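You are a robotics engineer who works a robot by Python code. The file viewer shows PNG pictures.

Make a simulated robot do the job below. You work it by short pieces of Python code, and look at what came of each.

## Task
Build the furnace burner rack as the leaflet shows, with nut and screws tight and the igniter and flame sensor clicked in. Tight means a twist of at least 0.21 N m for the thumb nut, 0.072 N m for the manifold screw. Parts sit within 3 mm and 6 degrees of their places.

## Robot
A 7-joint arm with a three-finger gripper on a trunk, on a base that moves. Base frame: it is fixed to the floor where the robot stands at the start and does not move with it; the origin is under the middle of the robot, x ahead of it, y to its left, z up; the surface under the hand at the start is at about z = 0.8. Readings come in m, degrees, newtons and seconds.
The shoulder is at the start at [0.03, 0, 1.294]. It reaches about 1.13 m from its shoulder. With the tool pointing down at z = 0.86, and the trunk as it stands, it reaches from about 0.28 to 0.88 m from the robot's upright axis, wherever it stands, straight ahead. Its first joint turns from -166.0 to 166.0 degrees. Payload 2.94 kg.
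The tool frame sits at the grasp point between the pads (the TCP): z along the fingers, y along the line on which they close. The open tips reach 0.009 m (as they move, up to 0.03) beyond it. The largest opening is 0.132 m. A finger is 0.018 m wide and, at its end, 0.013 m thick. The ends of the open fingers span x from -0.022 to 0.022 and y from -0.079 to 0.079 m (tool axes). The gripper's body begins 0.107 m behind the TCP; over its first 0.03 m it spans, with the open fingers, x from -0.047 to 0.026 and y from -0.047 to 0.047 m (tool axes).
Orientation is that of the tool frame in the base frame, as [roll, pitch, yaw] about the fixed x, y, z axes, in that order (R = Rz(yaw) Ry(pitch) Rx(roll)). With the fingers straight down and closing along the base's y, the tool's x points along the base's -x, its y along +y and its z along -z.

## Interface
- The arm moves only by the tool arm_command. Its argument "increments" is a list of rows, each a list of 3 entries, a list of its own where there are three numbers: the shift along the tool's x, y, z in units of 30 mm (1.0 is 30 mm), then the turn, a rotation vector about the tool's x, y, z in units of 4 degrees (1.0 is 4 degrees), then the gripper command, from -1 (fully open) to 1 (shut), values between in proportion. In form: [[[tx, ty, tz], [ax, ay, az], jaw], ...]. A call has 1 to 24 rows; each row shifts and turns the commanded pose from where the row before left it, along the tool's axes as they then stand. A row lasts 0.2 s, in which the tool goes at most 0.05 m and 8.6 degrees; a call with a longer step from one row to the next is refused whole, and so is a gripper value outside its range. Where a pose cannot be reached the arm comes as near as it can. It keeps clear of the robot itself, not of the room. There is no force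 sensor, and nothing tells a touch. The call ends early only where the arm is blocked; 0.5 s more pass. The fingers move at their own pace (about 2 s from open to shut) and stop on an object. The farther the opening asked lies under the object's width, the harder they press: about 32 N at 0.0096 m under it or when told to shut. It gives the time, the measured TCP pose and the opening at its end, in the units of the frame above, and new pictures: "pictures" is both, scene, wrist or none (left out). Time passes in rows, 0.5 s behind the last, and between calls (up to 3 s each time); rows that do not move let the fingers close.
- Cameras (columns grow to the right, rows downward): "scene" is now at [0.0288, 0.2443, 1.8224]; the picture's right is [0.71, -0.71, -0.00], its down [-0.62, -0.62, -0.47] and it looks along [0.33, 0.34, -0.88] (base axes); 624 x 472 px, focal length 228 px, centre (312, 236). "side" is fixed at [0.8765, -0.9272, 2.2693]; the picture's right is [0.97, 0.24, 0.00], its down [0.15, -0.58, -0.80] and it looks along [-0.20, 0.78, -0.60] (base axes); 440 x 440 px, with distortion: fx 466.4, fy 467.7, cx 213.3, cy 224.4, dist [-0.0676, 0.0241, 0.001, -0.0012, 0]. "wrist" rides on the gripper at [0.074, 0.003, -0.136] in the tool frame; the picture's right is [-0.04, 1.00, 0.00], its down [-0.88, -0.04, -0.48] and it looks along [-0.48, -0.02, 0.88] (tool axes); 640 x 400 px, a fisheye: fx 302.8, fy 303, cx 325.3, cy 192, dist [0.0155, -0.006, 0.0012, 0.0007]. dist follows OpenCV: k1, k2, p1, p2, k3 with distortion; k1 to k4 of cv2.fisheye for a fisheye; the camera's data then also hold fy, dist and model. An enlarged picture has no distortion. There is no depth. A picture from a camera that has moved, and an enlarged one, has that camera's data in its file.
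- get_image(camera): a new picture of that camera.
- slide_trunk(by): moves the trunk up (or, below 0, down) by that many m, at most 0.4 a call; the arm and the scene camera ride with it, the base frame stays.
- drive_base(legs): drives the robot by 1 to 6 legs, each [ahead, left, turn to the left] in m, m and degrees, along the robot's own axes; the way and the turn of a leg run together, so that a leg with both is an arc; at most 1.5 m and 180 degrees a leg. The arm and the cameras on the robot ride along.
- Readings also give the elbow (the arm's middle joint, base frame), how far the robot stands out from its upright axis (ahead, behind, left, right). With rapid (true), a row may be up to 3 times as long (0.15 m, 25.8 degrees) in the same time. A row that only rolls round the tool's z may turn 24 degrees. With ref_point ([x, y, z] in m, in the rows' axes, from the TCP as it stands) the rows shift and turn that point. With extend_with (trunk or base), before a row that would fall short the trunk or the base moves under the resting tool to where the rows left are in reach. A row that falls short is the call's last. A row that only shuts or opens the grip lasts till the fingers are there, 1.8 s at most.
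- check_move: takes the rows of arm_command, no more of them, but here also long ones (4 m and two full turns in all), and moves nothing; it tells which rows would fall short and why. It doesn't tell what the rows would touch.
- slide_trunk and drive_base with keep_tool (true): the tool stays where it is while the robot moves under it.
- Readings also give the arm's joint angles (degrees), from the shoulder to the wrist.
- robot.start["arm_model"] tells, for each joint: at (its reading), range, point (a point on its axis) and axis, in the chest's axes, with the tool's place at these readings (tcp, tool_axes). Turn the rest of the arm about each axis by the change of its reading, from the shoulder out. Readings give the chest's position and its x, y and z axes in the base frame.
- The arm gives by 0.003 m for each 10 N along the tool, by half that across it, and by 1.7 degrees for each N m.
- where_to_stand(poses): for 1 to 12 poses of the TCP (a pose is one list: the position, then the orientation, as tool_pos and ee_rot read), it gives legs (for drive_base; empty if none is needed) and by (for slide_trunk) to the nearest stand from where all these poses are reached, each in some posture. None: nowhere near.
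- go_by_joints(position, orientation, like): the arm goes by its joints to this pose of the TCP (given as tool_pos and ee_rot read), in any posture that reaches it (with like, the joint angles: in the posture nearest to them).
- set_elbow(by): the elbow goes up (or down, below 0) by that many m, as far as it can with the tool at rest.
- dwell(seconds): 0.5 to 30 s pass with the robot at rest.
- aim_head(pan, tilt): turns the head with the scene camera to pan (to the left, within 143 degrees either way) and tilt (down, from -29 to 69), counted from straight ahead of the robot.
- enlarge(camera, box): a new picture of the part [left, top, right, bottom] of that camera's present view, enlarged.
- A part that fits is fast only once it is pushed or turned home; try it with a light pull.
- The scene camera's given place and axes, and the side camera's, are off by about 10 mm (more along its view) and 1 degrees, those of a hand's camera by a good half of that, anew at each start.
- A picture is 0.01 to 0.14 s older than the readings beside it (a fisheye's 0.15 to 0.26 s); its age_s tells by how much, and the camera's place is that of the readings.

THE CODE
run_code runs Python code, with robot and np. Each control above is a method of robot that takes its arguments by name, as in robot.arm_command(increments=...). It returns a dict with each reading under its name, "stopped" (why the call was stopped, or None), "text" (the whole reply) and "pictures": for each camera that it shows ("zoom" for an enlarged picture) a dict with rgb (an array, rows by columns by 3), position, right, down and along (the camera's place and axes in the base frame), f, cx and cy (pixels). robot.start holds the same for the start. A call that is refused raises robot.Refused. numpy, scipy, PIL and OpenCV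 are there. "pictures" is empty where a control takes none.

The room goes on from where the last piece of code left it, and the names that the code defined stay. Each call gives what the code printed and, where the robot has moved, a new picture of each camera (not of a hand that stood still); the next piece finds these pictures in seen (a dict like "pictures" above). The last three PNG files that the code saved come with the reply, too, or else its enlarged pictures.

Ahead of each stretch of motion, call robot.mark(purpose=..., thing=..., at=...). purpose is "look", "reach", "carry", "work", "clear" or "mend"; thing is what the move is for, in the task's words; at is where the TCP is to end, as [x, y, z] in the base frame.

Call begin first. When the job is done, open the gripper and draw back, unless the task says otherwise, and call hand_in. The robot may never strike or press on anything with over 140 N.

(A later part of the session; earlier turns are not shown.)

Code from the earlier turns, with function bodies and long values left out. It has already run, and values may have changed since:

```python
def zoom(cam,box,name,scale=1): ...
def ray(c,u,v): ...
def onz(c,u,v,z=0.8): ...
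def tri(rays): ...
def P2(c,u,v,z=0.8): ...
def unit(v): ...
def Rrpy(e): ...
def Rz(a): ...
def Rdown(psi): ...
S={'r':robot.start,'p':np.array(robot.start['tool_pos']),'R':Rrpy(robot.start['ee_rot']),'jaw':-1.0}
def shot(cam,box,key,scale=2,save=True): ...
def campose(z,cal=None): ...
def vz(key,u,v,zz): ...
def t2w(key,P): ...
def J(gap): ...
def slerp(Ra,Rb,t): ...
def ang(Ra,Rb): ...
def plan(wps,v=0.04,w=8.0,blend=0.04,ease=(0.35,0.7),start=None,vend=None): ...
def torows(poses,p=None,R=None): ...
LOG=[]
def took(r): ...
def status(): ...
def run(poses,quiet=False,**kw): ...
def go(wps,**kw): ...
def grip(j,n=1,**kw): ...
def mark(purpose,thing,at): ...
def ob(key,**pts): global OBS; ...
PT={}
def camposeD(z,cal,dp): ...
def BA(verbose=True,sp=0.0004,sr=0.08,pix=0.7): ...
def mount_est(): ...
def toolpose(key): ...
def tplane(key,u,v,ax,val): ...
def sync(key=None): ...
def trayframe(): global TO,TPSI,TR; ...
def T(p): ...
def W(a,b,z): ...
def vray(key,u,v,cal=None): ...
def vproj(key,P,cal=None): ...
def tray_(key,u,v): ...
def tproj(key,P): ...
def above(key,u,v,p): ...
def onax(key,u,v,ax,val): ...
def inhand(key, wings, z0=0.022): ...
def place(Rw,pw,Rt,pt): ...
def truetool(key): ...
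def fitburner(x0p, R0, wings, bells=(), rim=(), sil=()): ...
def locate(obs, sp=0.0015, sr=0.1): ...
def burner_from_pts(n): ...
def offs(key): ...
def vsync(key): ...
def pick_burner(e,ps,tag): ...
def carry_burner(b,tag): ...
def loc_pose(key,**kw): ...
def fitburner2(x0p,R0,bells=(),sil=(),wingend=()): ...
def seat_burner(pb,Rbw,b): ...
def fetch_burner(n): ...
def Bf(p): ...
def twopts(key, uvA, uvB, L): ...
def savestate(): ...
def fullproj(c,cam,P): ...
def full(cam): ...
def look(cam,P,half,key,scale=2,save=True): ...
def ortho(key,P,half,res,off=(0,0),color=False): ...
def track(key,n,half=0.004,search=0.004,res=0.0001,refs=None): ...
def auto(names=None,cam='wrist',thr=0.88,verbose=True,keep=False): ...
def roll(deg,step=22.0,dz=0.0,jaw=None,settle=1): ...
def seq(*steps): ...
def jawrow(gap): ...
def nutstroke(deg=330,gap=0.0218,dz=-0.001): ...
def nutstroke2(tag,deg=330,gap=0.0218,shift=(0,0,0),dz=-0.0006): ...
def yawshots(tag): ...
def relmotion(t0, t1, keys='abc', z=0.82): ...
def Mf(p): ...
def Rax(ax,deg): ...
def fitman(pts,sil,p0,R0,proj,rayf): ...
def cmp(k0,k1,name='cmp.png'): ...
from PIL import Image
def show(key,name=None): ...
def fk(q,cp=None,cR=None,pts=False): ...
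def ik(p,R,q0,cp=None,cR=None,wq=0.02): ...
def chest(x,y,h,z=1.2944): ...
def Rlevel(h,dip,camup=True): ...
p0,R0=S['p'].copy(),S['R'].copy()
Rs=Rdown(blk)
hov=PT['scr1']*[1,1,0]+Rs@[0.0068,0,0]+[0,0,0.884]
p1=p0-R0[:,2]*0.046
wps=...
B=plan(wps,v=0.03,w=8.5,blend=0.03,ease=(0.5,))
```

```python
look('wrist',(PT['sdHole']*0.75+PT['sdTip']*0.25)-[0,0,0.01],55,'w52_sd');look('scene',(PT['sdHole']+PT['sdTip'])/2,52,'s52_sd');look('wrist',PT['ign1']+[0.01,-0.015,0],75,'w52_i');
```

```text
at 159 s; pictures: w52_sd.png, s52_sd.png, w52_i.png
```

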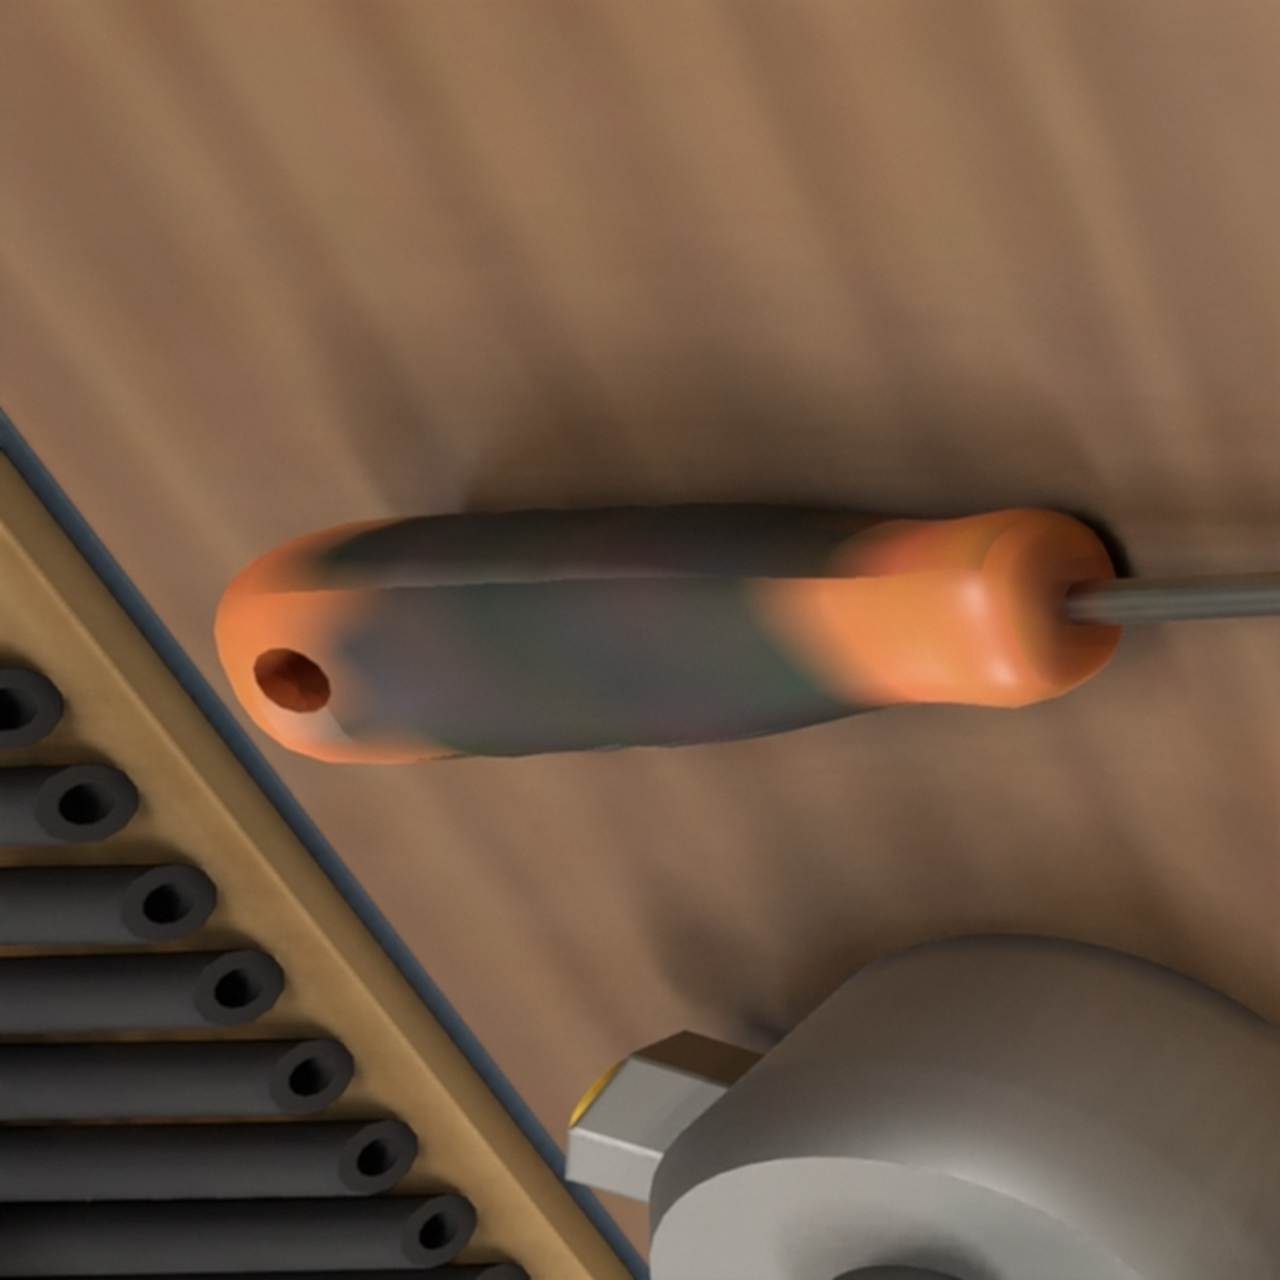

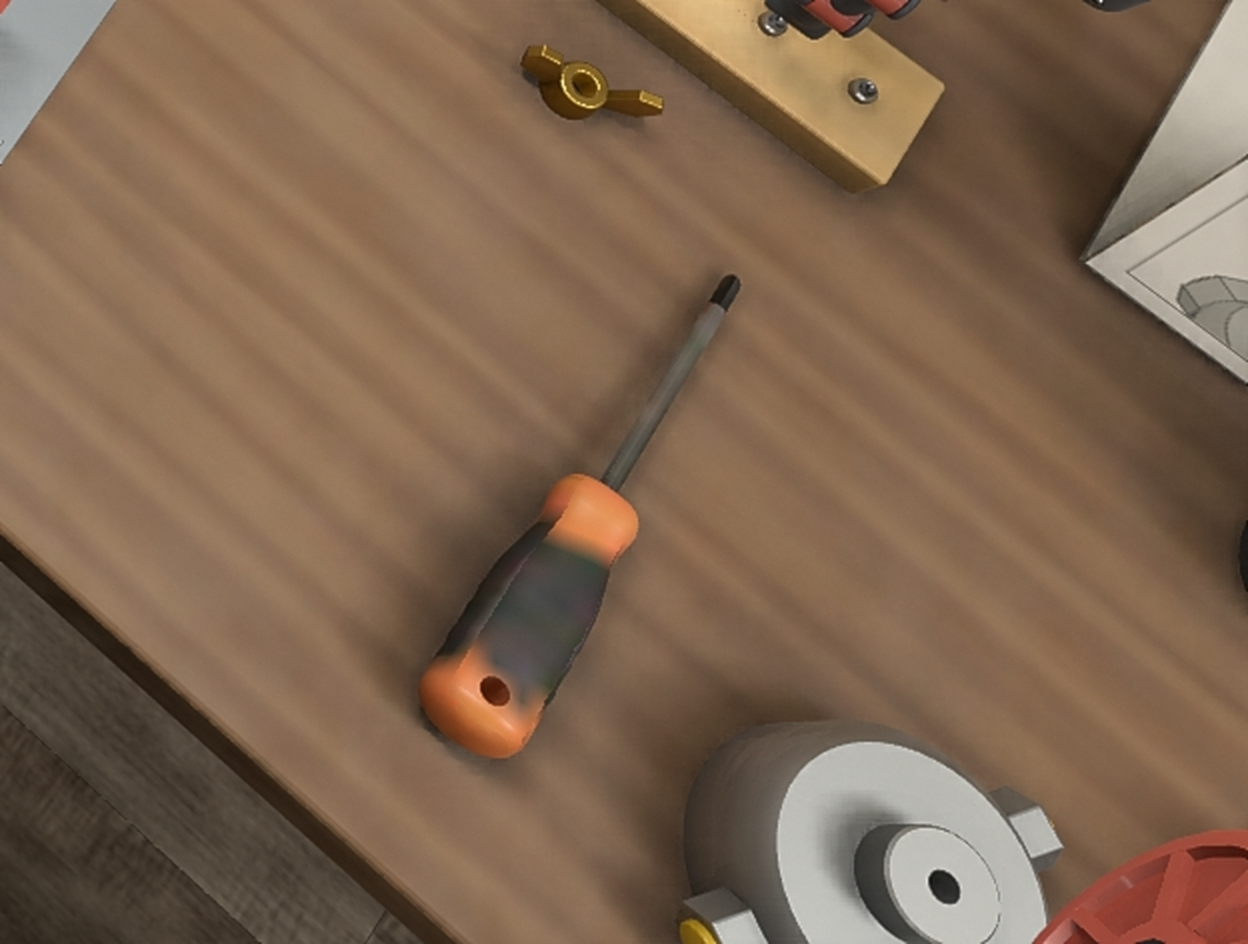

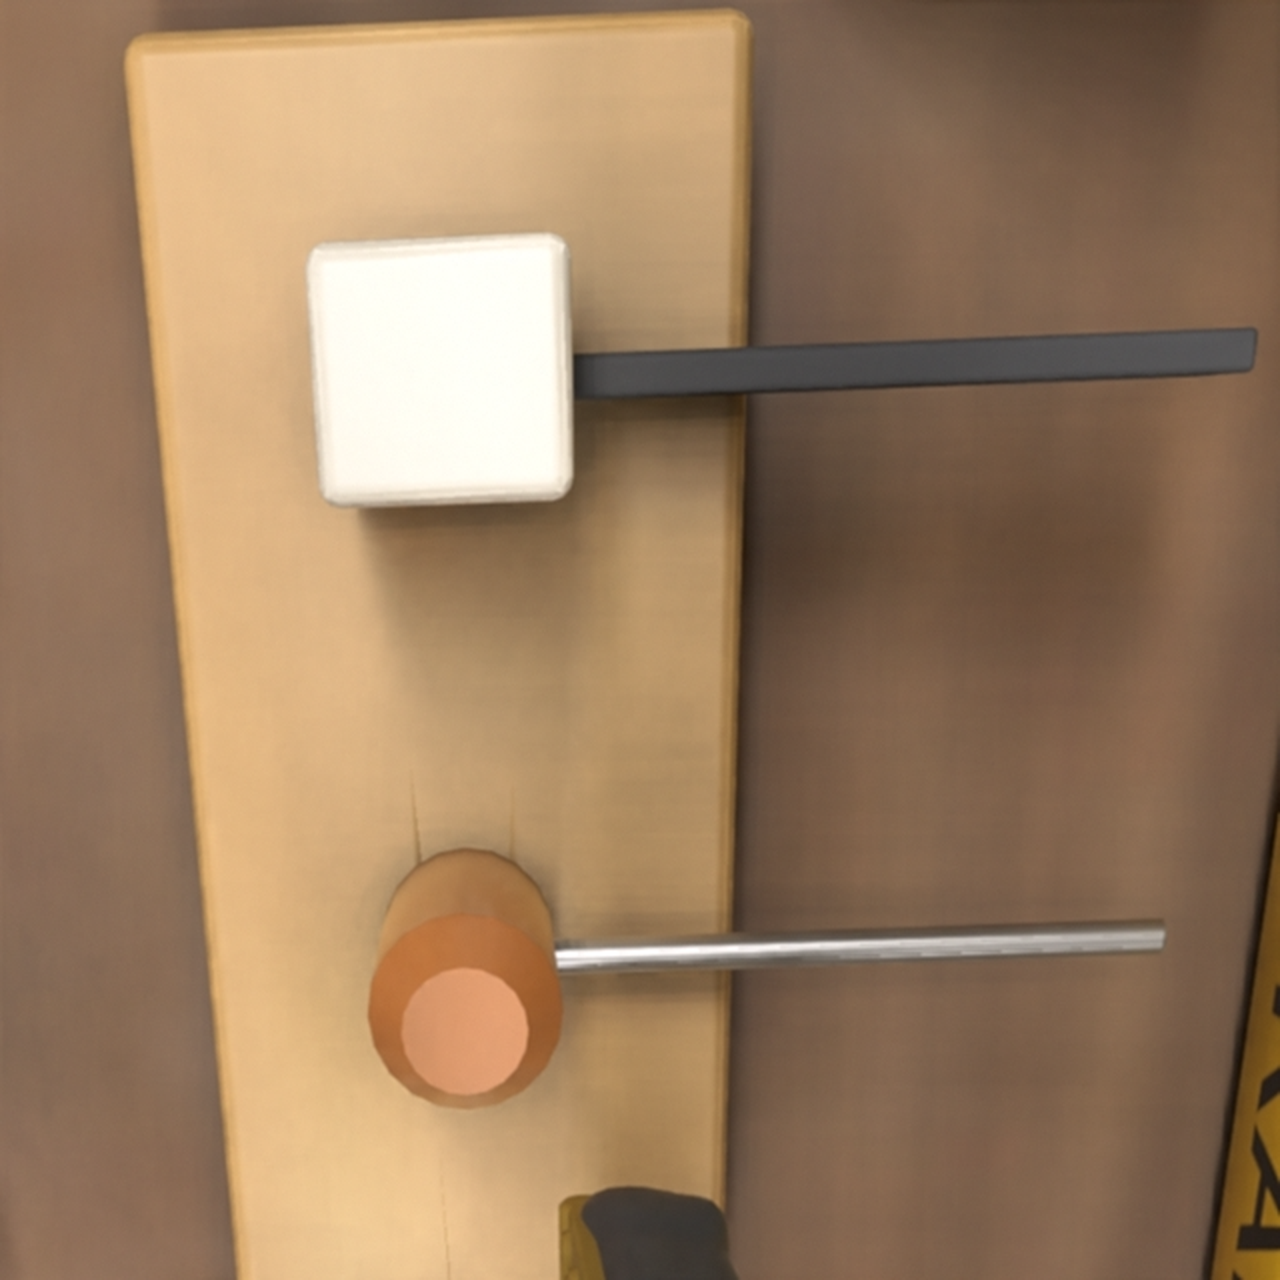

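```python
ob('w52_s',scr1=(646,661),scr2=(661,1097),sensTop=(620,146))
ob('s52',scr2=(710,543),sensTop=(561,372),wing=(429,538),sdTip=(579,730))
ob('w52_b',wing=(246,380),sdTip=(217,764))
ob('w52_sd',sdHole=(292,680));ob('s52_sd',sdHole=(495,691),headHole=(944,886))
ob('w52_i',sensTop=(465,1030))
auto(['FR','BR','sockR','sockR3','sockR4','FL','BL','sockL','pinR','pinL'],cam='scene',keep=True)
MOUNT=mount_est();BA(sp=0.0008,verbose=False);trayframe()
for n in ['scr1','scr2','sensTop','wing','sdTip','sdHole','holeR','holeL']:print(n,PT[n],T(PT[n]))
tp,tR=offs('w52_s');print(tp)
```

```text
tracked [('FR', 0.6), ('BR', 0.8), ('sockR', 1.7), ('FL', 0.2), ('BL', 0.6), ('sockL', 0.7)]
scr1 [0.5915 0.5925 0.8216] [ 0.1957 -0.3543  0.8216]
scr2 [0.605  0.5603 0.8214] [ 0.1944 -0.3892  0.8214]
sensTop [0.5747 0.6319 0.8537] [ 0.1972 -0.3115  0.8537]
wing [0.5203 0.6013 0.8095] [ 0.1349 -0.3163  0.8095]
sdTip [0.5301 0.525  0.8021] [ 0.1116 -0.3896  0.8021]
sdHole [0.3537 0.4552 0.828 ] [-0.0778 -0.3784  0.828 ]
holeR [0.2889 0.6792 0.8177] [-0.042  -0.148   0.8177]
holeL [0.1642 0.9472 0.8178] [-0.0418  0.1477  0.8178]
true-cmd [-0.4888  0.3949 -0.5717] [0.0872 0.1568 0.2051]
[0.5883 0.5992 0.8834]
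at 159 s; pictures: 374_zoom.png, 375_zoom.png, 376_zoom.png
```

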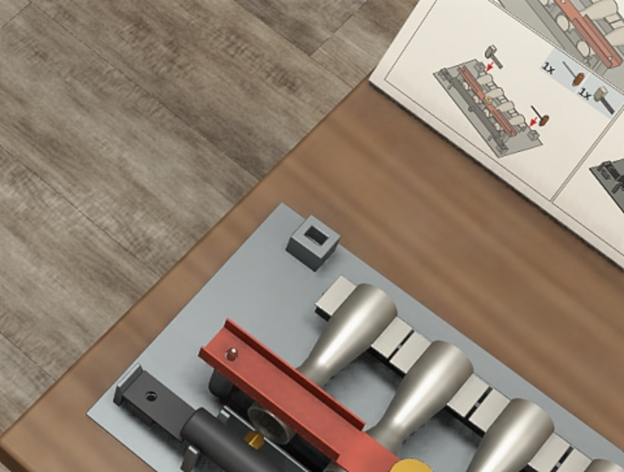

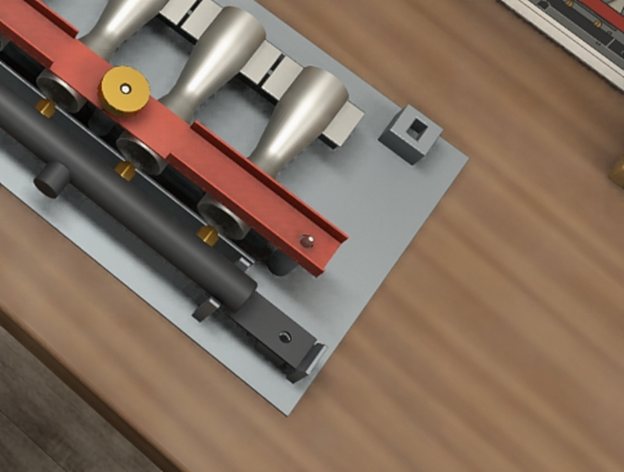

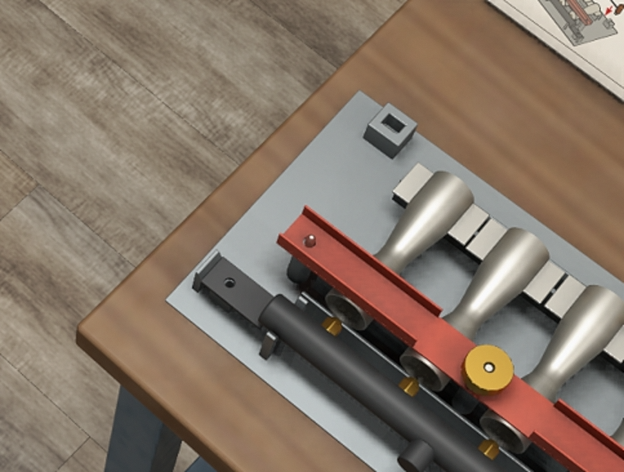

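```python
def tt(p): return tR.T@(np.array(p)-tp)
# pair finger near tip corner (pad face, +x edge) and second corner
for a,b in [((762,399),(610,380)),((768,706),(656,413))]:
    p,e=tri([vray('w52_s',*a),vray('s52',*b)]);print('tip',tt(p),p,e)
for nm,uv,x in [('pair +x',(762,399),0.022),('pair in',(768,706),0.004),('pair in2',(770,828),-0.004),('thumb +x',(502,630),0.009),('thumb -x',(519,922),-0.009)]:
    print(nm,tplane('w52_s',*uv,0,x),tplane('w52_s',*uv,2,0.027))
# block corners
for a,b in [((135,42),(302,320)),((742,17),(369,233))]:
    p,e=tri([vray('w52_i',*a),vray('s52',*b)]);print('block',p,e)
# screw head silhouette
c=PT['scr1']
l=vz('w52_s',583,640,0.819);r=vz('w52_s',711,636,0.819);print('dia',np.linalg.norm(l-r))
n=vz('w52_s',592,661,c[2]);m=vz('w52_s',700,661,c[2]);print('top dia',np.linalg.norm(n-m))
d=np.linalg.norm(l-r)/2
print('bottom edge z',above('w52_s',646,578,c+tR[:,0]*d),'shoulder',above('w52_s',646,599,c+tR[:,0]*d))
print('screw in tool',tt(c))
Image.open('w52_s.png').crop((546,550,746,750)).resize((1000,1000),Image.LANCZOS).save('c1.png')
Image.open('w7_scr_re.png').crop((385,595,585,795)).resize((1000,1000),Image.LANCZOS).save('c2.png')
Image.open('s52.png').crop((590,300,830,540)).resize((1200,1200),Image.LANCZOS).save('c3.png')
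```

```text
tip [0.022  0.0075 0.0276] [0.5865 0.6224 0.8559] [0.00010156200957831296, 0.00010156200957839403]
tip [0.0044 0.0075 0.0271] [0.5934 0.6062 0.8563] [0.0001725677117963481, 0.00017256771179635297]
pair +x [0.022  0.0075 0.0279] [0.0223 0.0075 0.027 ]
pair in [0.004  0.0076 0.0277] [0.0043 0.0076 0.027 ]
pair in2 [-0.004   0.0076  0.0283] [-0.0034  0.0076  0.027 ]
thumb +x [ 0.009  -0.0072  0.0281] [ 0.0095 -0.0072  0.027 ]
thumb -x [-0.009  -0.0072  0.027 ] [-0.009  -0.0072  0.027 ]
block [0.5258 0.6863 0.8148] [0.00019332348739870318, 0.0001933234873984449]
block [0.5699 0.7044 0.8168] [0.000365131172803323, 0.00036513117280372287]
dia 0.008808979854295572
top dia 0.007359941757357799
bottom edge z [0.5899 0.5966 0.8178] shoulder [0.5899 0.5966 0.8216]
screw in tool [-0.0075  0.0005  0.0618]
at 159 s; pictures: c1.png, c2.png, c3.png
```

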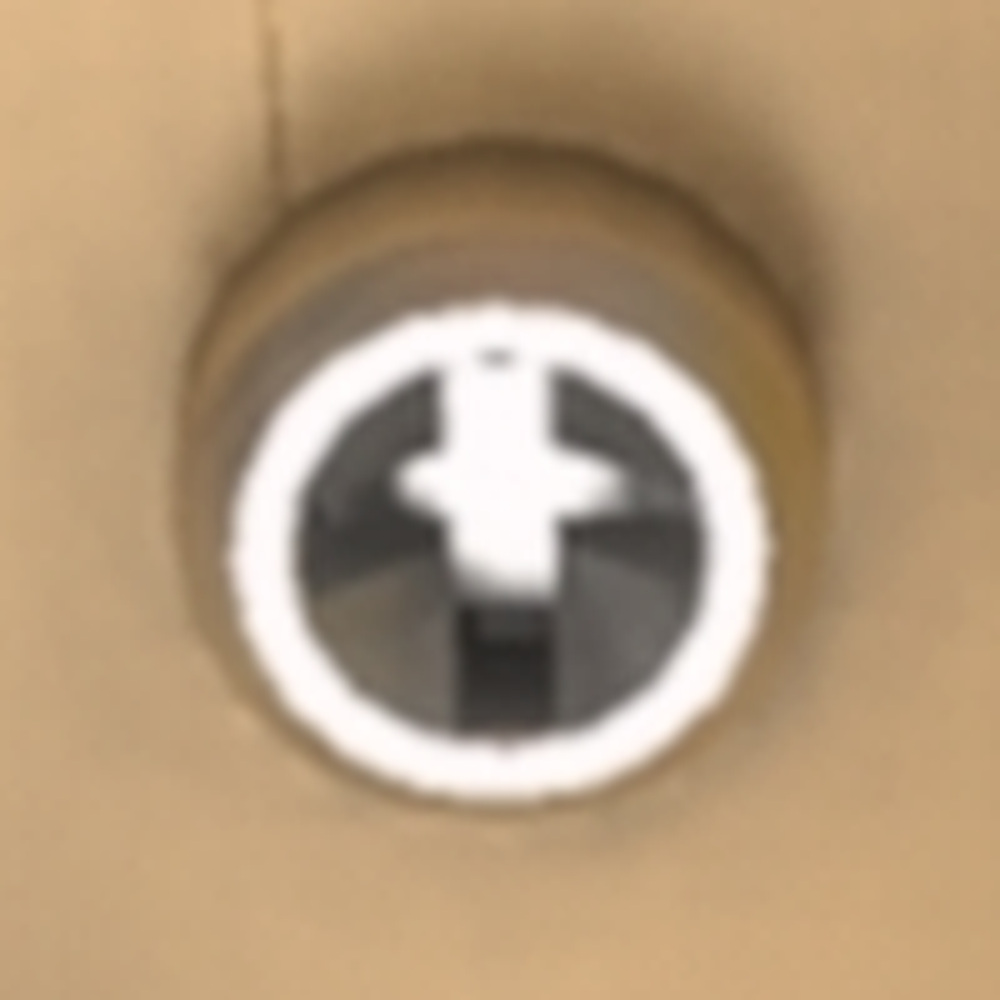

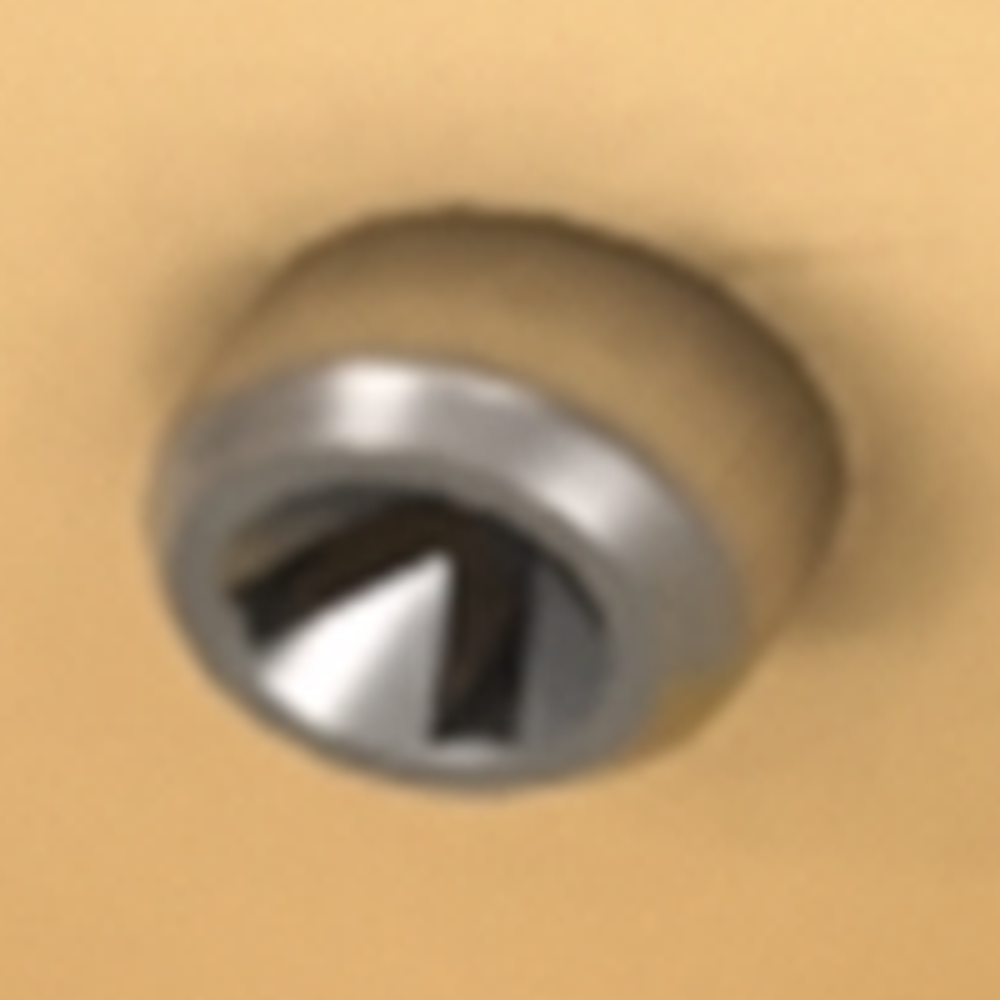

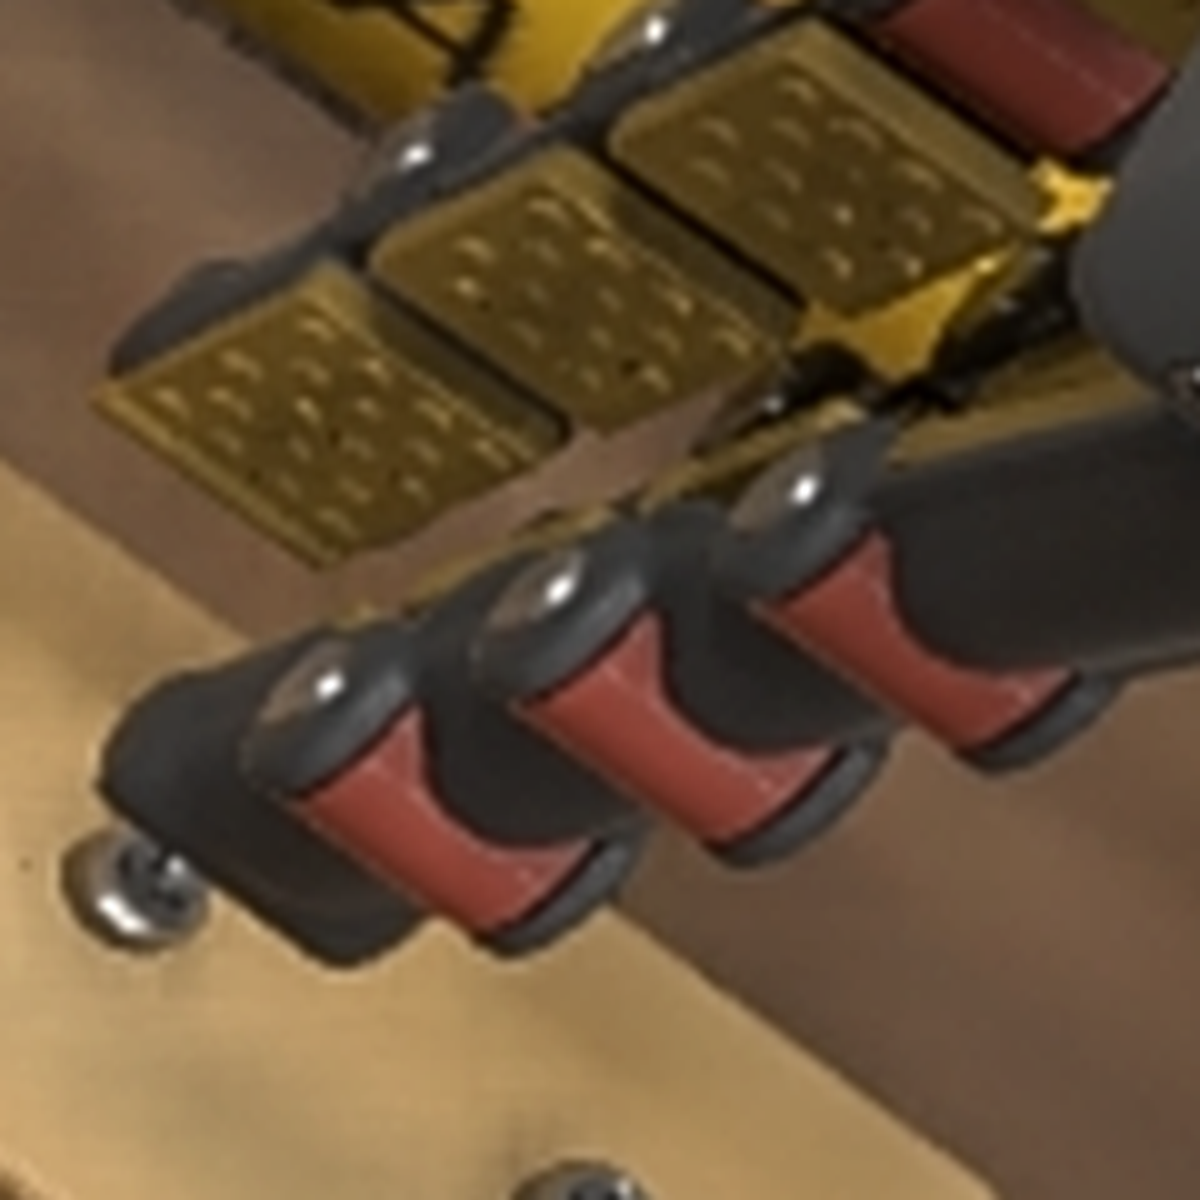

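```python
tgt=PT['scr1']*[1,1,0]+Rs@[0.0066,0,0]+[0,0,0.8447]
cmd=tgt-(tp-S['p'])*[1,1,0]
P=plan([(cmd+[0,0,0.010],Rs,None),(cmd,Rs,None)],v=0.012,blend=0.005,ease=(0.3,0.6))
run(P+[P[-1]]*1)
look('wrist',PT['scr1'],55,'w53_s');look('scene',PT['scr1'],52,'s53');
auto(['wing','sdHole','sensTop','scr1','scr2','ign1','ign2','ign3','ign4','headHole'])
tp,tR=S['true'];print(tp,tt(PT['scr1']))
look('wrist',PT['scr1'],55,'w53_s');
```

```text
7 rows
t 160.0 pos [0.5898, 0.5975, 0.8485] rot [179.7, 0.0, 113.1] gap 0.0145 j [2.3, 58.5, 9.4, 81.1, 0.2, 30.4, 85.7] stop None
  meas-cmd mm [ 0.4133 -0.6668  3.8   ] deg [ 0.1169 -0.2763  0.312 ] base [-0.0706, 0.3687, 20.9] chest z 1.2901
tracked [('wing', 1.3), ('sdHole', 0.7), ('sensTop', 2.7), ('scr1', 0.7), ('scr2', 0.4), ('ign2', 0.6), ('ign3', 1.9)]
true-cmd [-0.1902  0.4052  3.0939] [ 0.0708 -0.2683  0.154 ]
  true TCP in tray [ 0.1962 -0.3478  0.8478]
[0.5892 0.5986 0.8478] [-0.0065 -0.0004  0.0262]
at 160 s; pictures: scene, wrist, side, s53.png, w53_s.png
```

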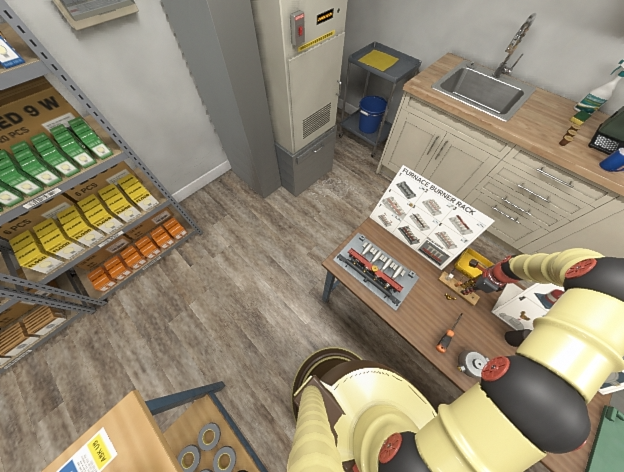

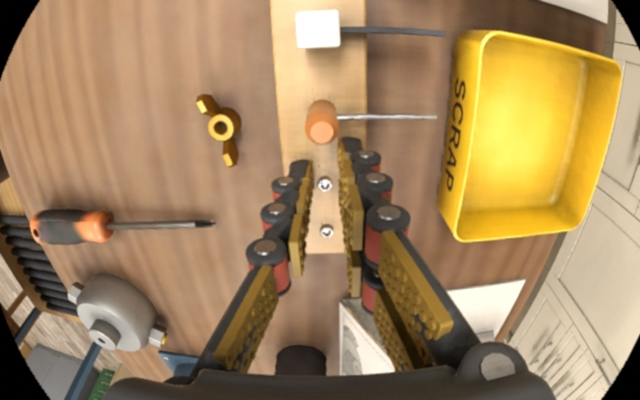

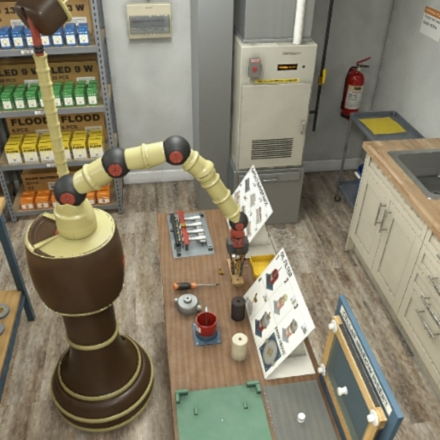

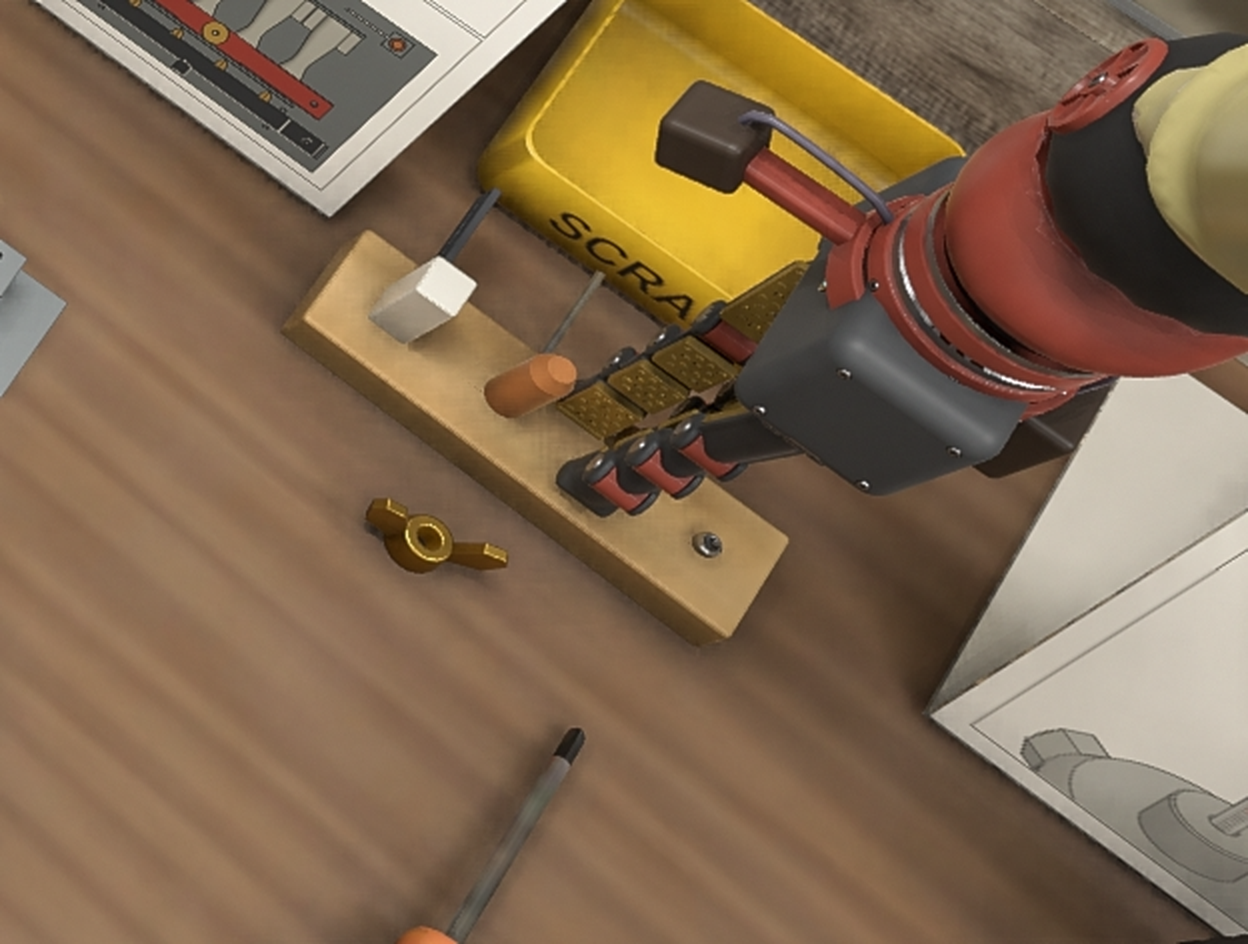

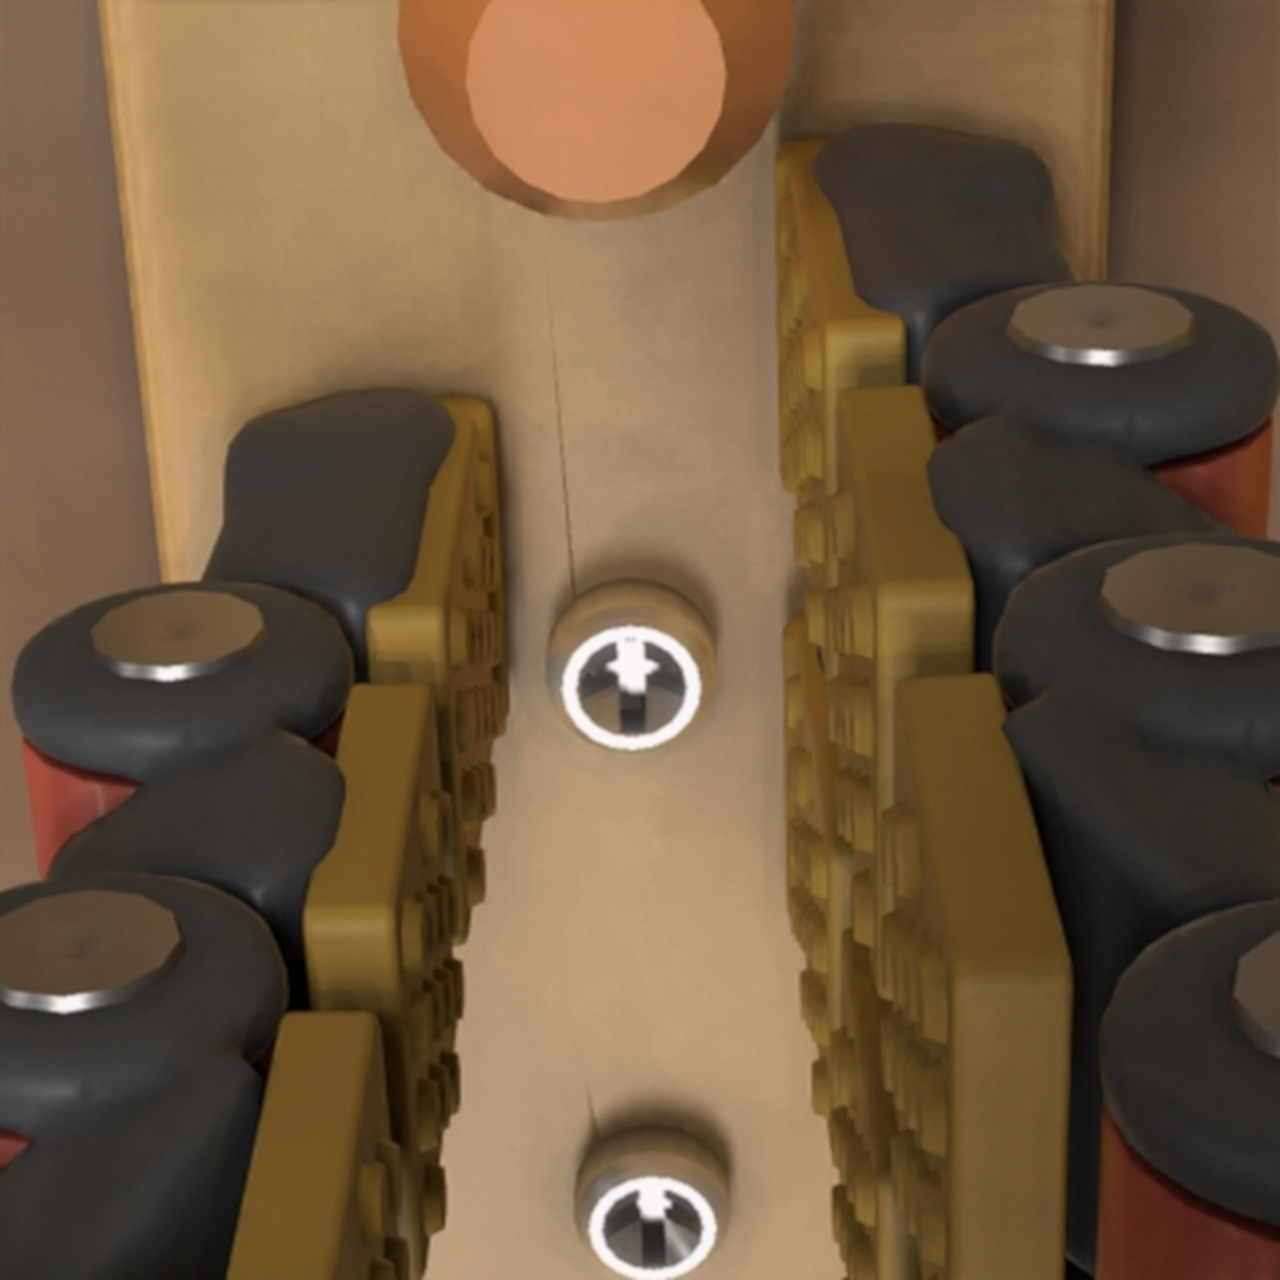

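```python
print(S['r']['text'][:900])
print([np.round(p[0][2],4) for p in P])
c=PT['scr1'];
l=vz('w53_s',548,660,0.819);r=vz('w53_s',717,655,0.819);print('dia',np.linalg.norm(l-r));d=np.linalg.norm(l-r)/2
print('bottom edge z',above('w53_s',632,580,c+tR[:,0]*d),'top',above('w53_s',632,688,c))
Image.open('s53.png').crop((470,330,710,570)).resize((1200,1200),Image.LANCZOS).save('c3.png')
r=robot.enlarge(camera='side',box=[200,235,274,309]);im=Image.fromarray(r['pictures']['zoom']['rgb']);im.resize((im.width*2,im.height*2),Image.LANCZOS).save('c4.png')
print([ (l['t'],l['tool_pos']) for l in LOG[-4:]])
```

```text
t: 160.0
tool_pos: [0.5898, 0.5975, 0.8485]
ee_rot: [179.7, 0.0, 113.1]
finger_gap: 0.0145
joint angles: [2.3, 58.5, 9.4, 81.1, 0.2, 30.4, 85.7]
elbow: [0.3486, 0.517, 1.4544]
joints allow a turn about the tool's z of: [80.0, -250.0]
trunk travel left (down, up): [-0.358, 0.182]
robot x, y, heading: [-0.0706, 0.3687, 20.9]
stands out: [0.751, 0.27, 0.315, 0.27]
chest position: [-0.0653, 0.3751, 1.2901]
chest axes: [[0.9327, 0.3607, -0.0055], [-0.3607, 0.9327, -0.0008], [0.0048, 0.0027, 1.0]]
head pan, tilt: [45.0, 61.5]
[np.float64(0.8809), np.float64(0.8747), np.float64(0.8644), np.float64(0.854), np.float64(0.8478), np.float64(0.8447)]
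dia 0.008927297619476623
bottom edge z [0.5898 0.5966 0.8182] top [0.5914 0.5925 0.8219]
[(151.0, [0.2422, 0.7686, 0.8524]), (153.2, [0.2341, 0.7655, 0.8972]), (158.5, [0.5877, 0.5989, 0.8831]), (160.0, [0.5898, 0.5975, 0.8485])]
at 160 s; pictures: c3.png, c4.png
```

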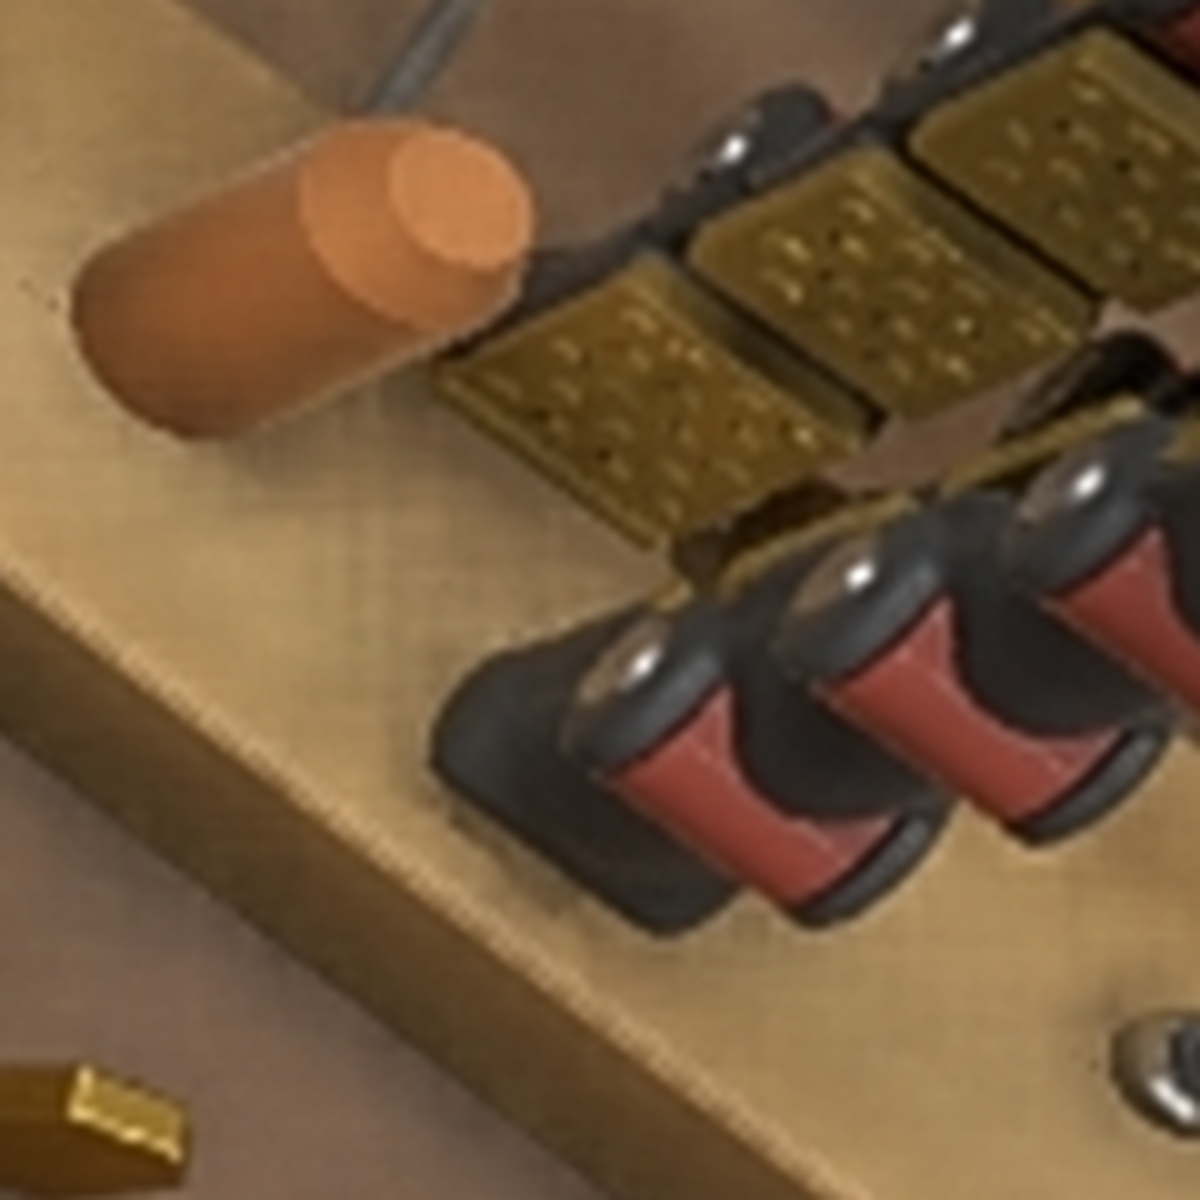

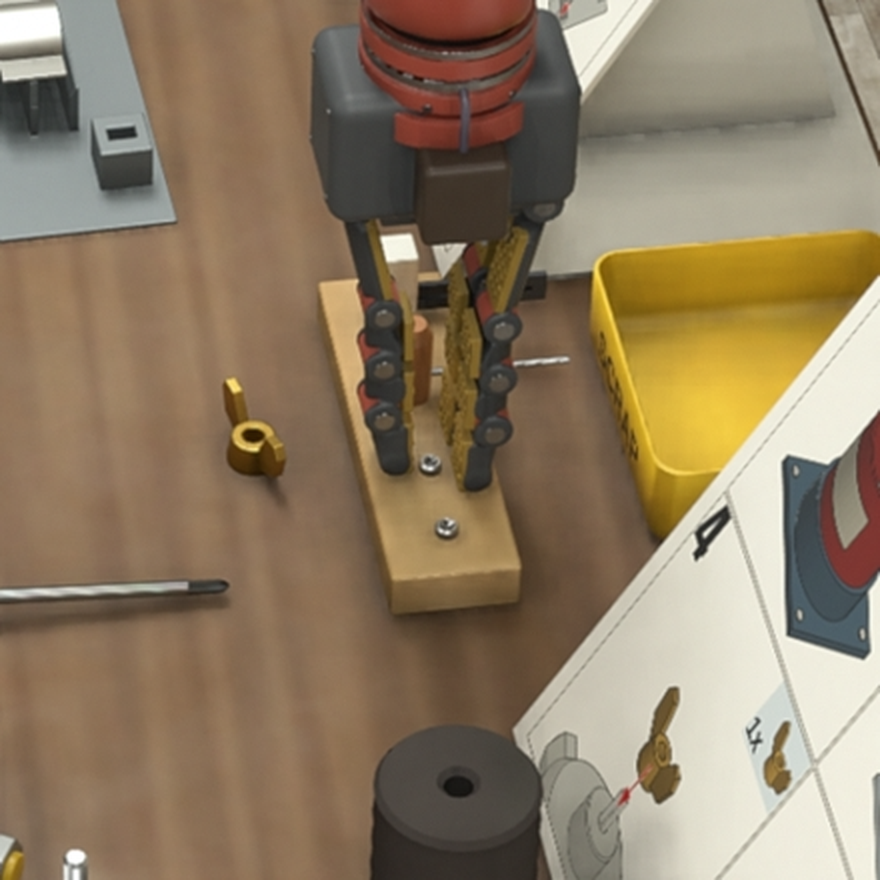

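```python
c2=S['p']+[0,0,-0.0013]
run([(c2,Rs,J(0.0112))]*3)
auto(['wing','sdHole','sensTop','scr1','scr2','ign1','ign2','ign3','ign4','headHole'])
tp,tR=S['true'];print(tp,tt(PT['scr1']))
look('wrist',PT['scr1'],55,'w54_s');
```

```text
3 rows
t 160.7 pos [0.5901, 0.5975, 0.848] rot [179.8, 0.0, 113.0] gap 0.0107 j [2.3, 58.8, 9.3, 80.8, 0.1, 30.6, 85.8] stop None
  meas-cmd mm [ 0.7133 -0.6668  4.6   ] deg [ 0.0778 -0.1842  0.212 ] base [-0.0706, 0.3686, 20.9] chest z 1.2901
tracked [('wing', 1.0), ('sdHole', 1.1), ('sensTop', 2.8), ('scr1', 0.5), ('scr2', 0.2), ('ign2', 0.4), ('ign3', 1.9)]
true-cmd [-0.5571  0.3258  4.4186] [ 0.084  -0.0888  0.1848]
  true TCP in tray [ 0.1958 -0.3477  0.8478]
[0.5888 0.5985 0.8478] [-0.0066  0.      0.0262]
at 161 s; pictures: scene, wrist, side, w54_s.png
```

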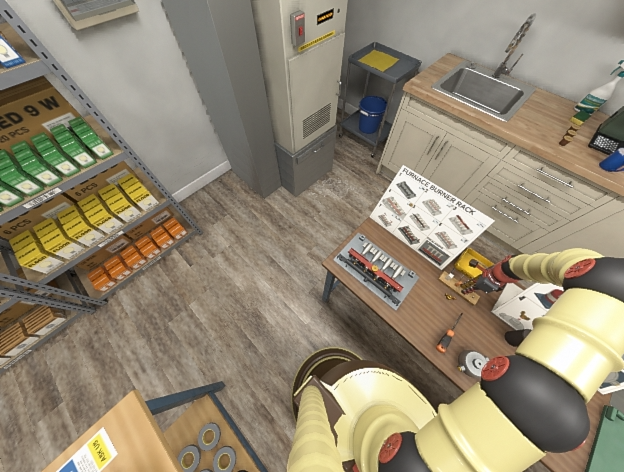

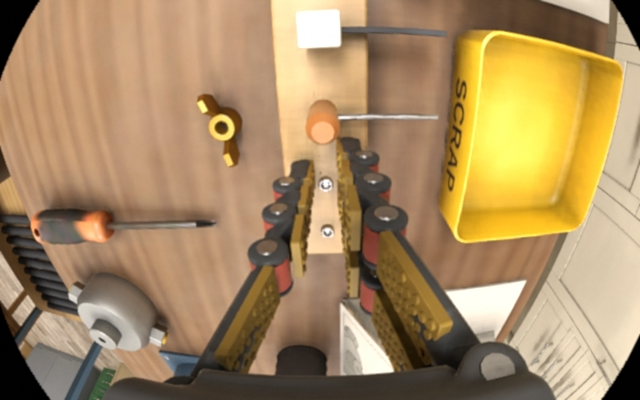

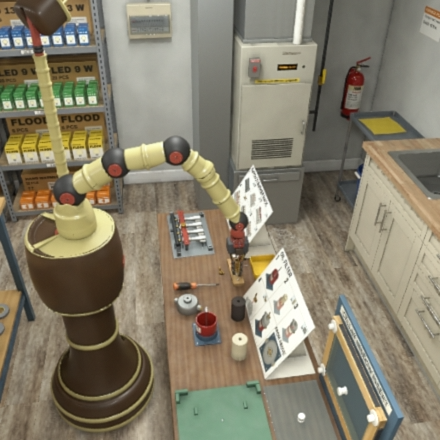

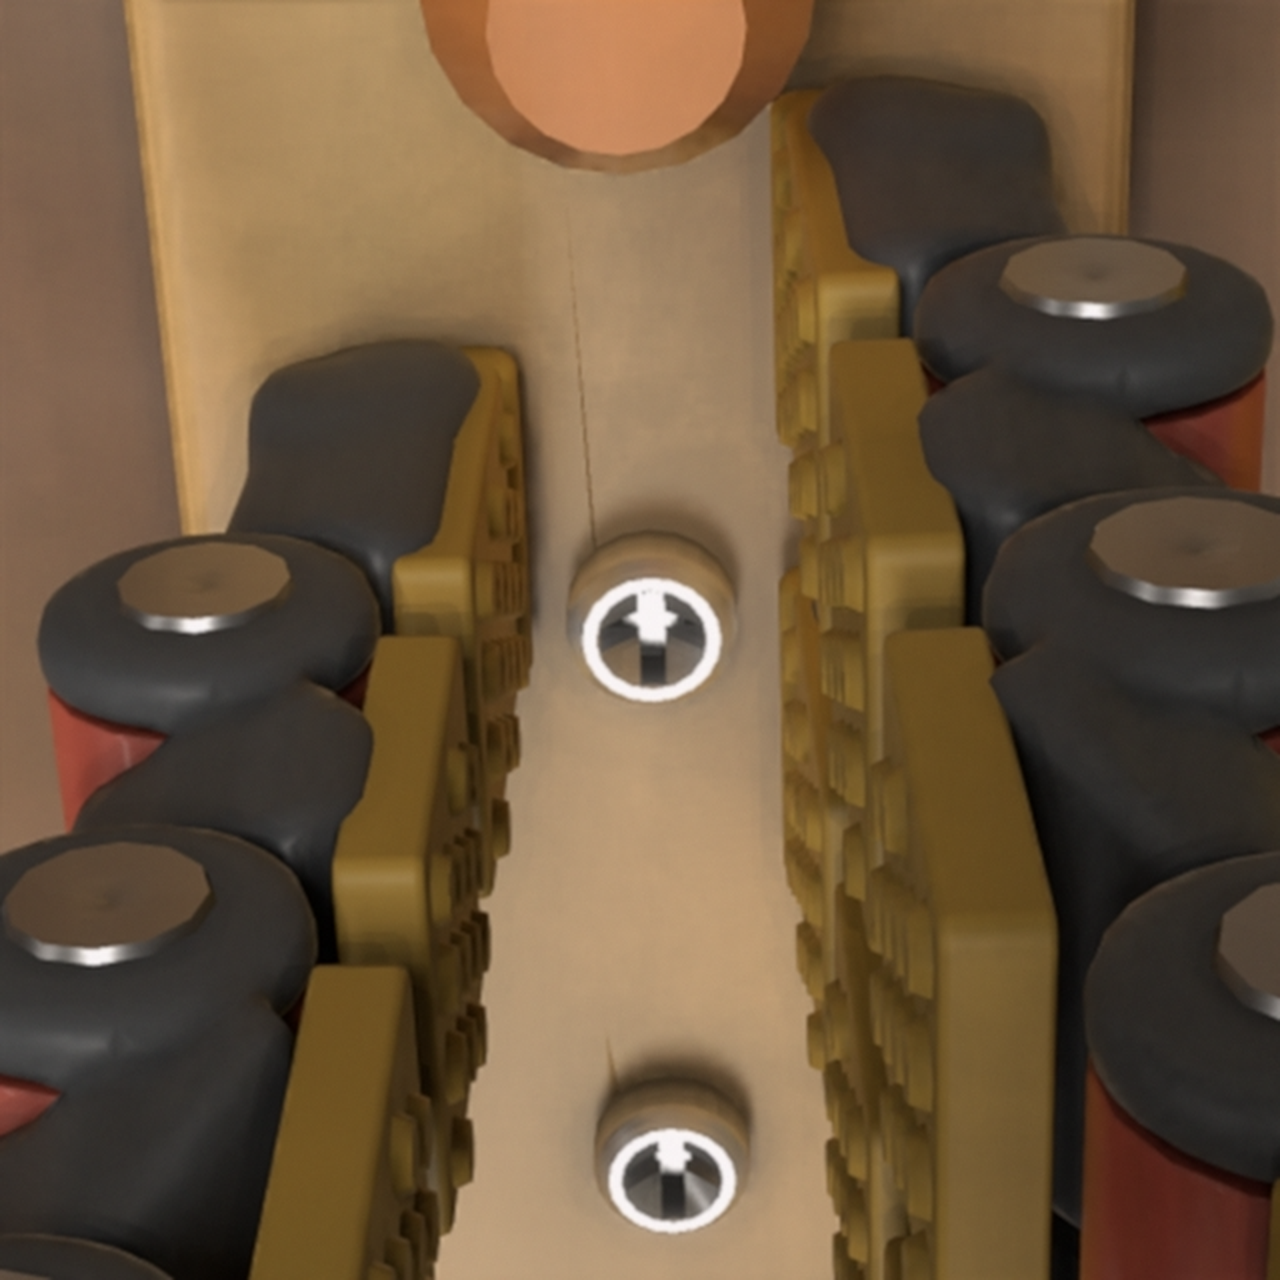

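```python
r=robot.get_image(camera='wrist');print(r['text'][:600]);print({k:v for k,v in r['pictures']['wrist'].items() if k!='rgb'})
auto(['wing','sdHole','sensTop','scr1','scr2','ign1','ign2','ign3','ign4','headHole'])
tp,tR=S['true'];print(tp,tt(PT['scr1']))
look('wrist',PT['scr1'],55,'w54_s');
r=robot.enlarge(camera='side',box=[200,235,274,309]);im=Image.fromarray(r['pictures']['zoom']['rgb']);im.crop((150,160,290,300)).resize((1120,1120),Image.LANCZOS).save('c4.png')
```

```text
taken
{'position': array([0.5637, 0.6673, 0.9829]), 'right': array([0.9363, 0.3512, 0.0032]), 'down': array([ 0.3075, -0.8242,  0.4755]), 'along': array([ 0.1696, -0.4442, -0.8797]), 'f': 302.8, 'cx': 325.3, 'cy': 192.0, 'fy': 303.0, 'dist': array([ 0.0155, -0.006 ,  0.0012,  0.0007]), 'model': 'fisheye', 'age_s': 0.165}
tracked [('wing', 1.0), ('sdHole', 1.1), ('sensTop', 2.8), ('scr1', 0.5), ('scr2', 0.2), ('ign2', 0.4), ('ign3', 1.9)]
true-cmd [-0.5584  0.3268  4.4202] [ 0.084  -0.0892  0.1854]
  true TCP in tray [ 0.1958 -0.3477  0.8478]
[0.5888 0.5985 0.8478] [-0.0066  0.      0.0262]
at 161 s; pictures: w54_s.png, c4.png
```

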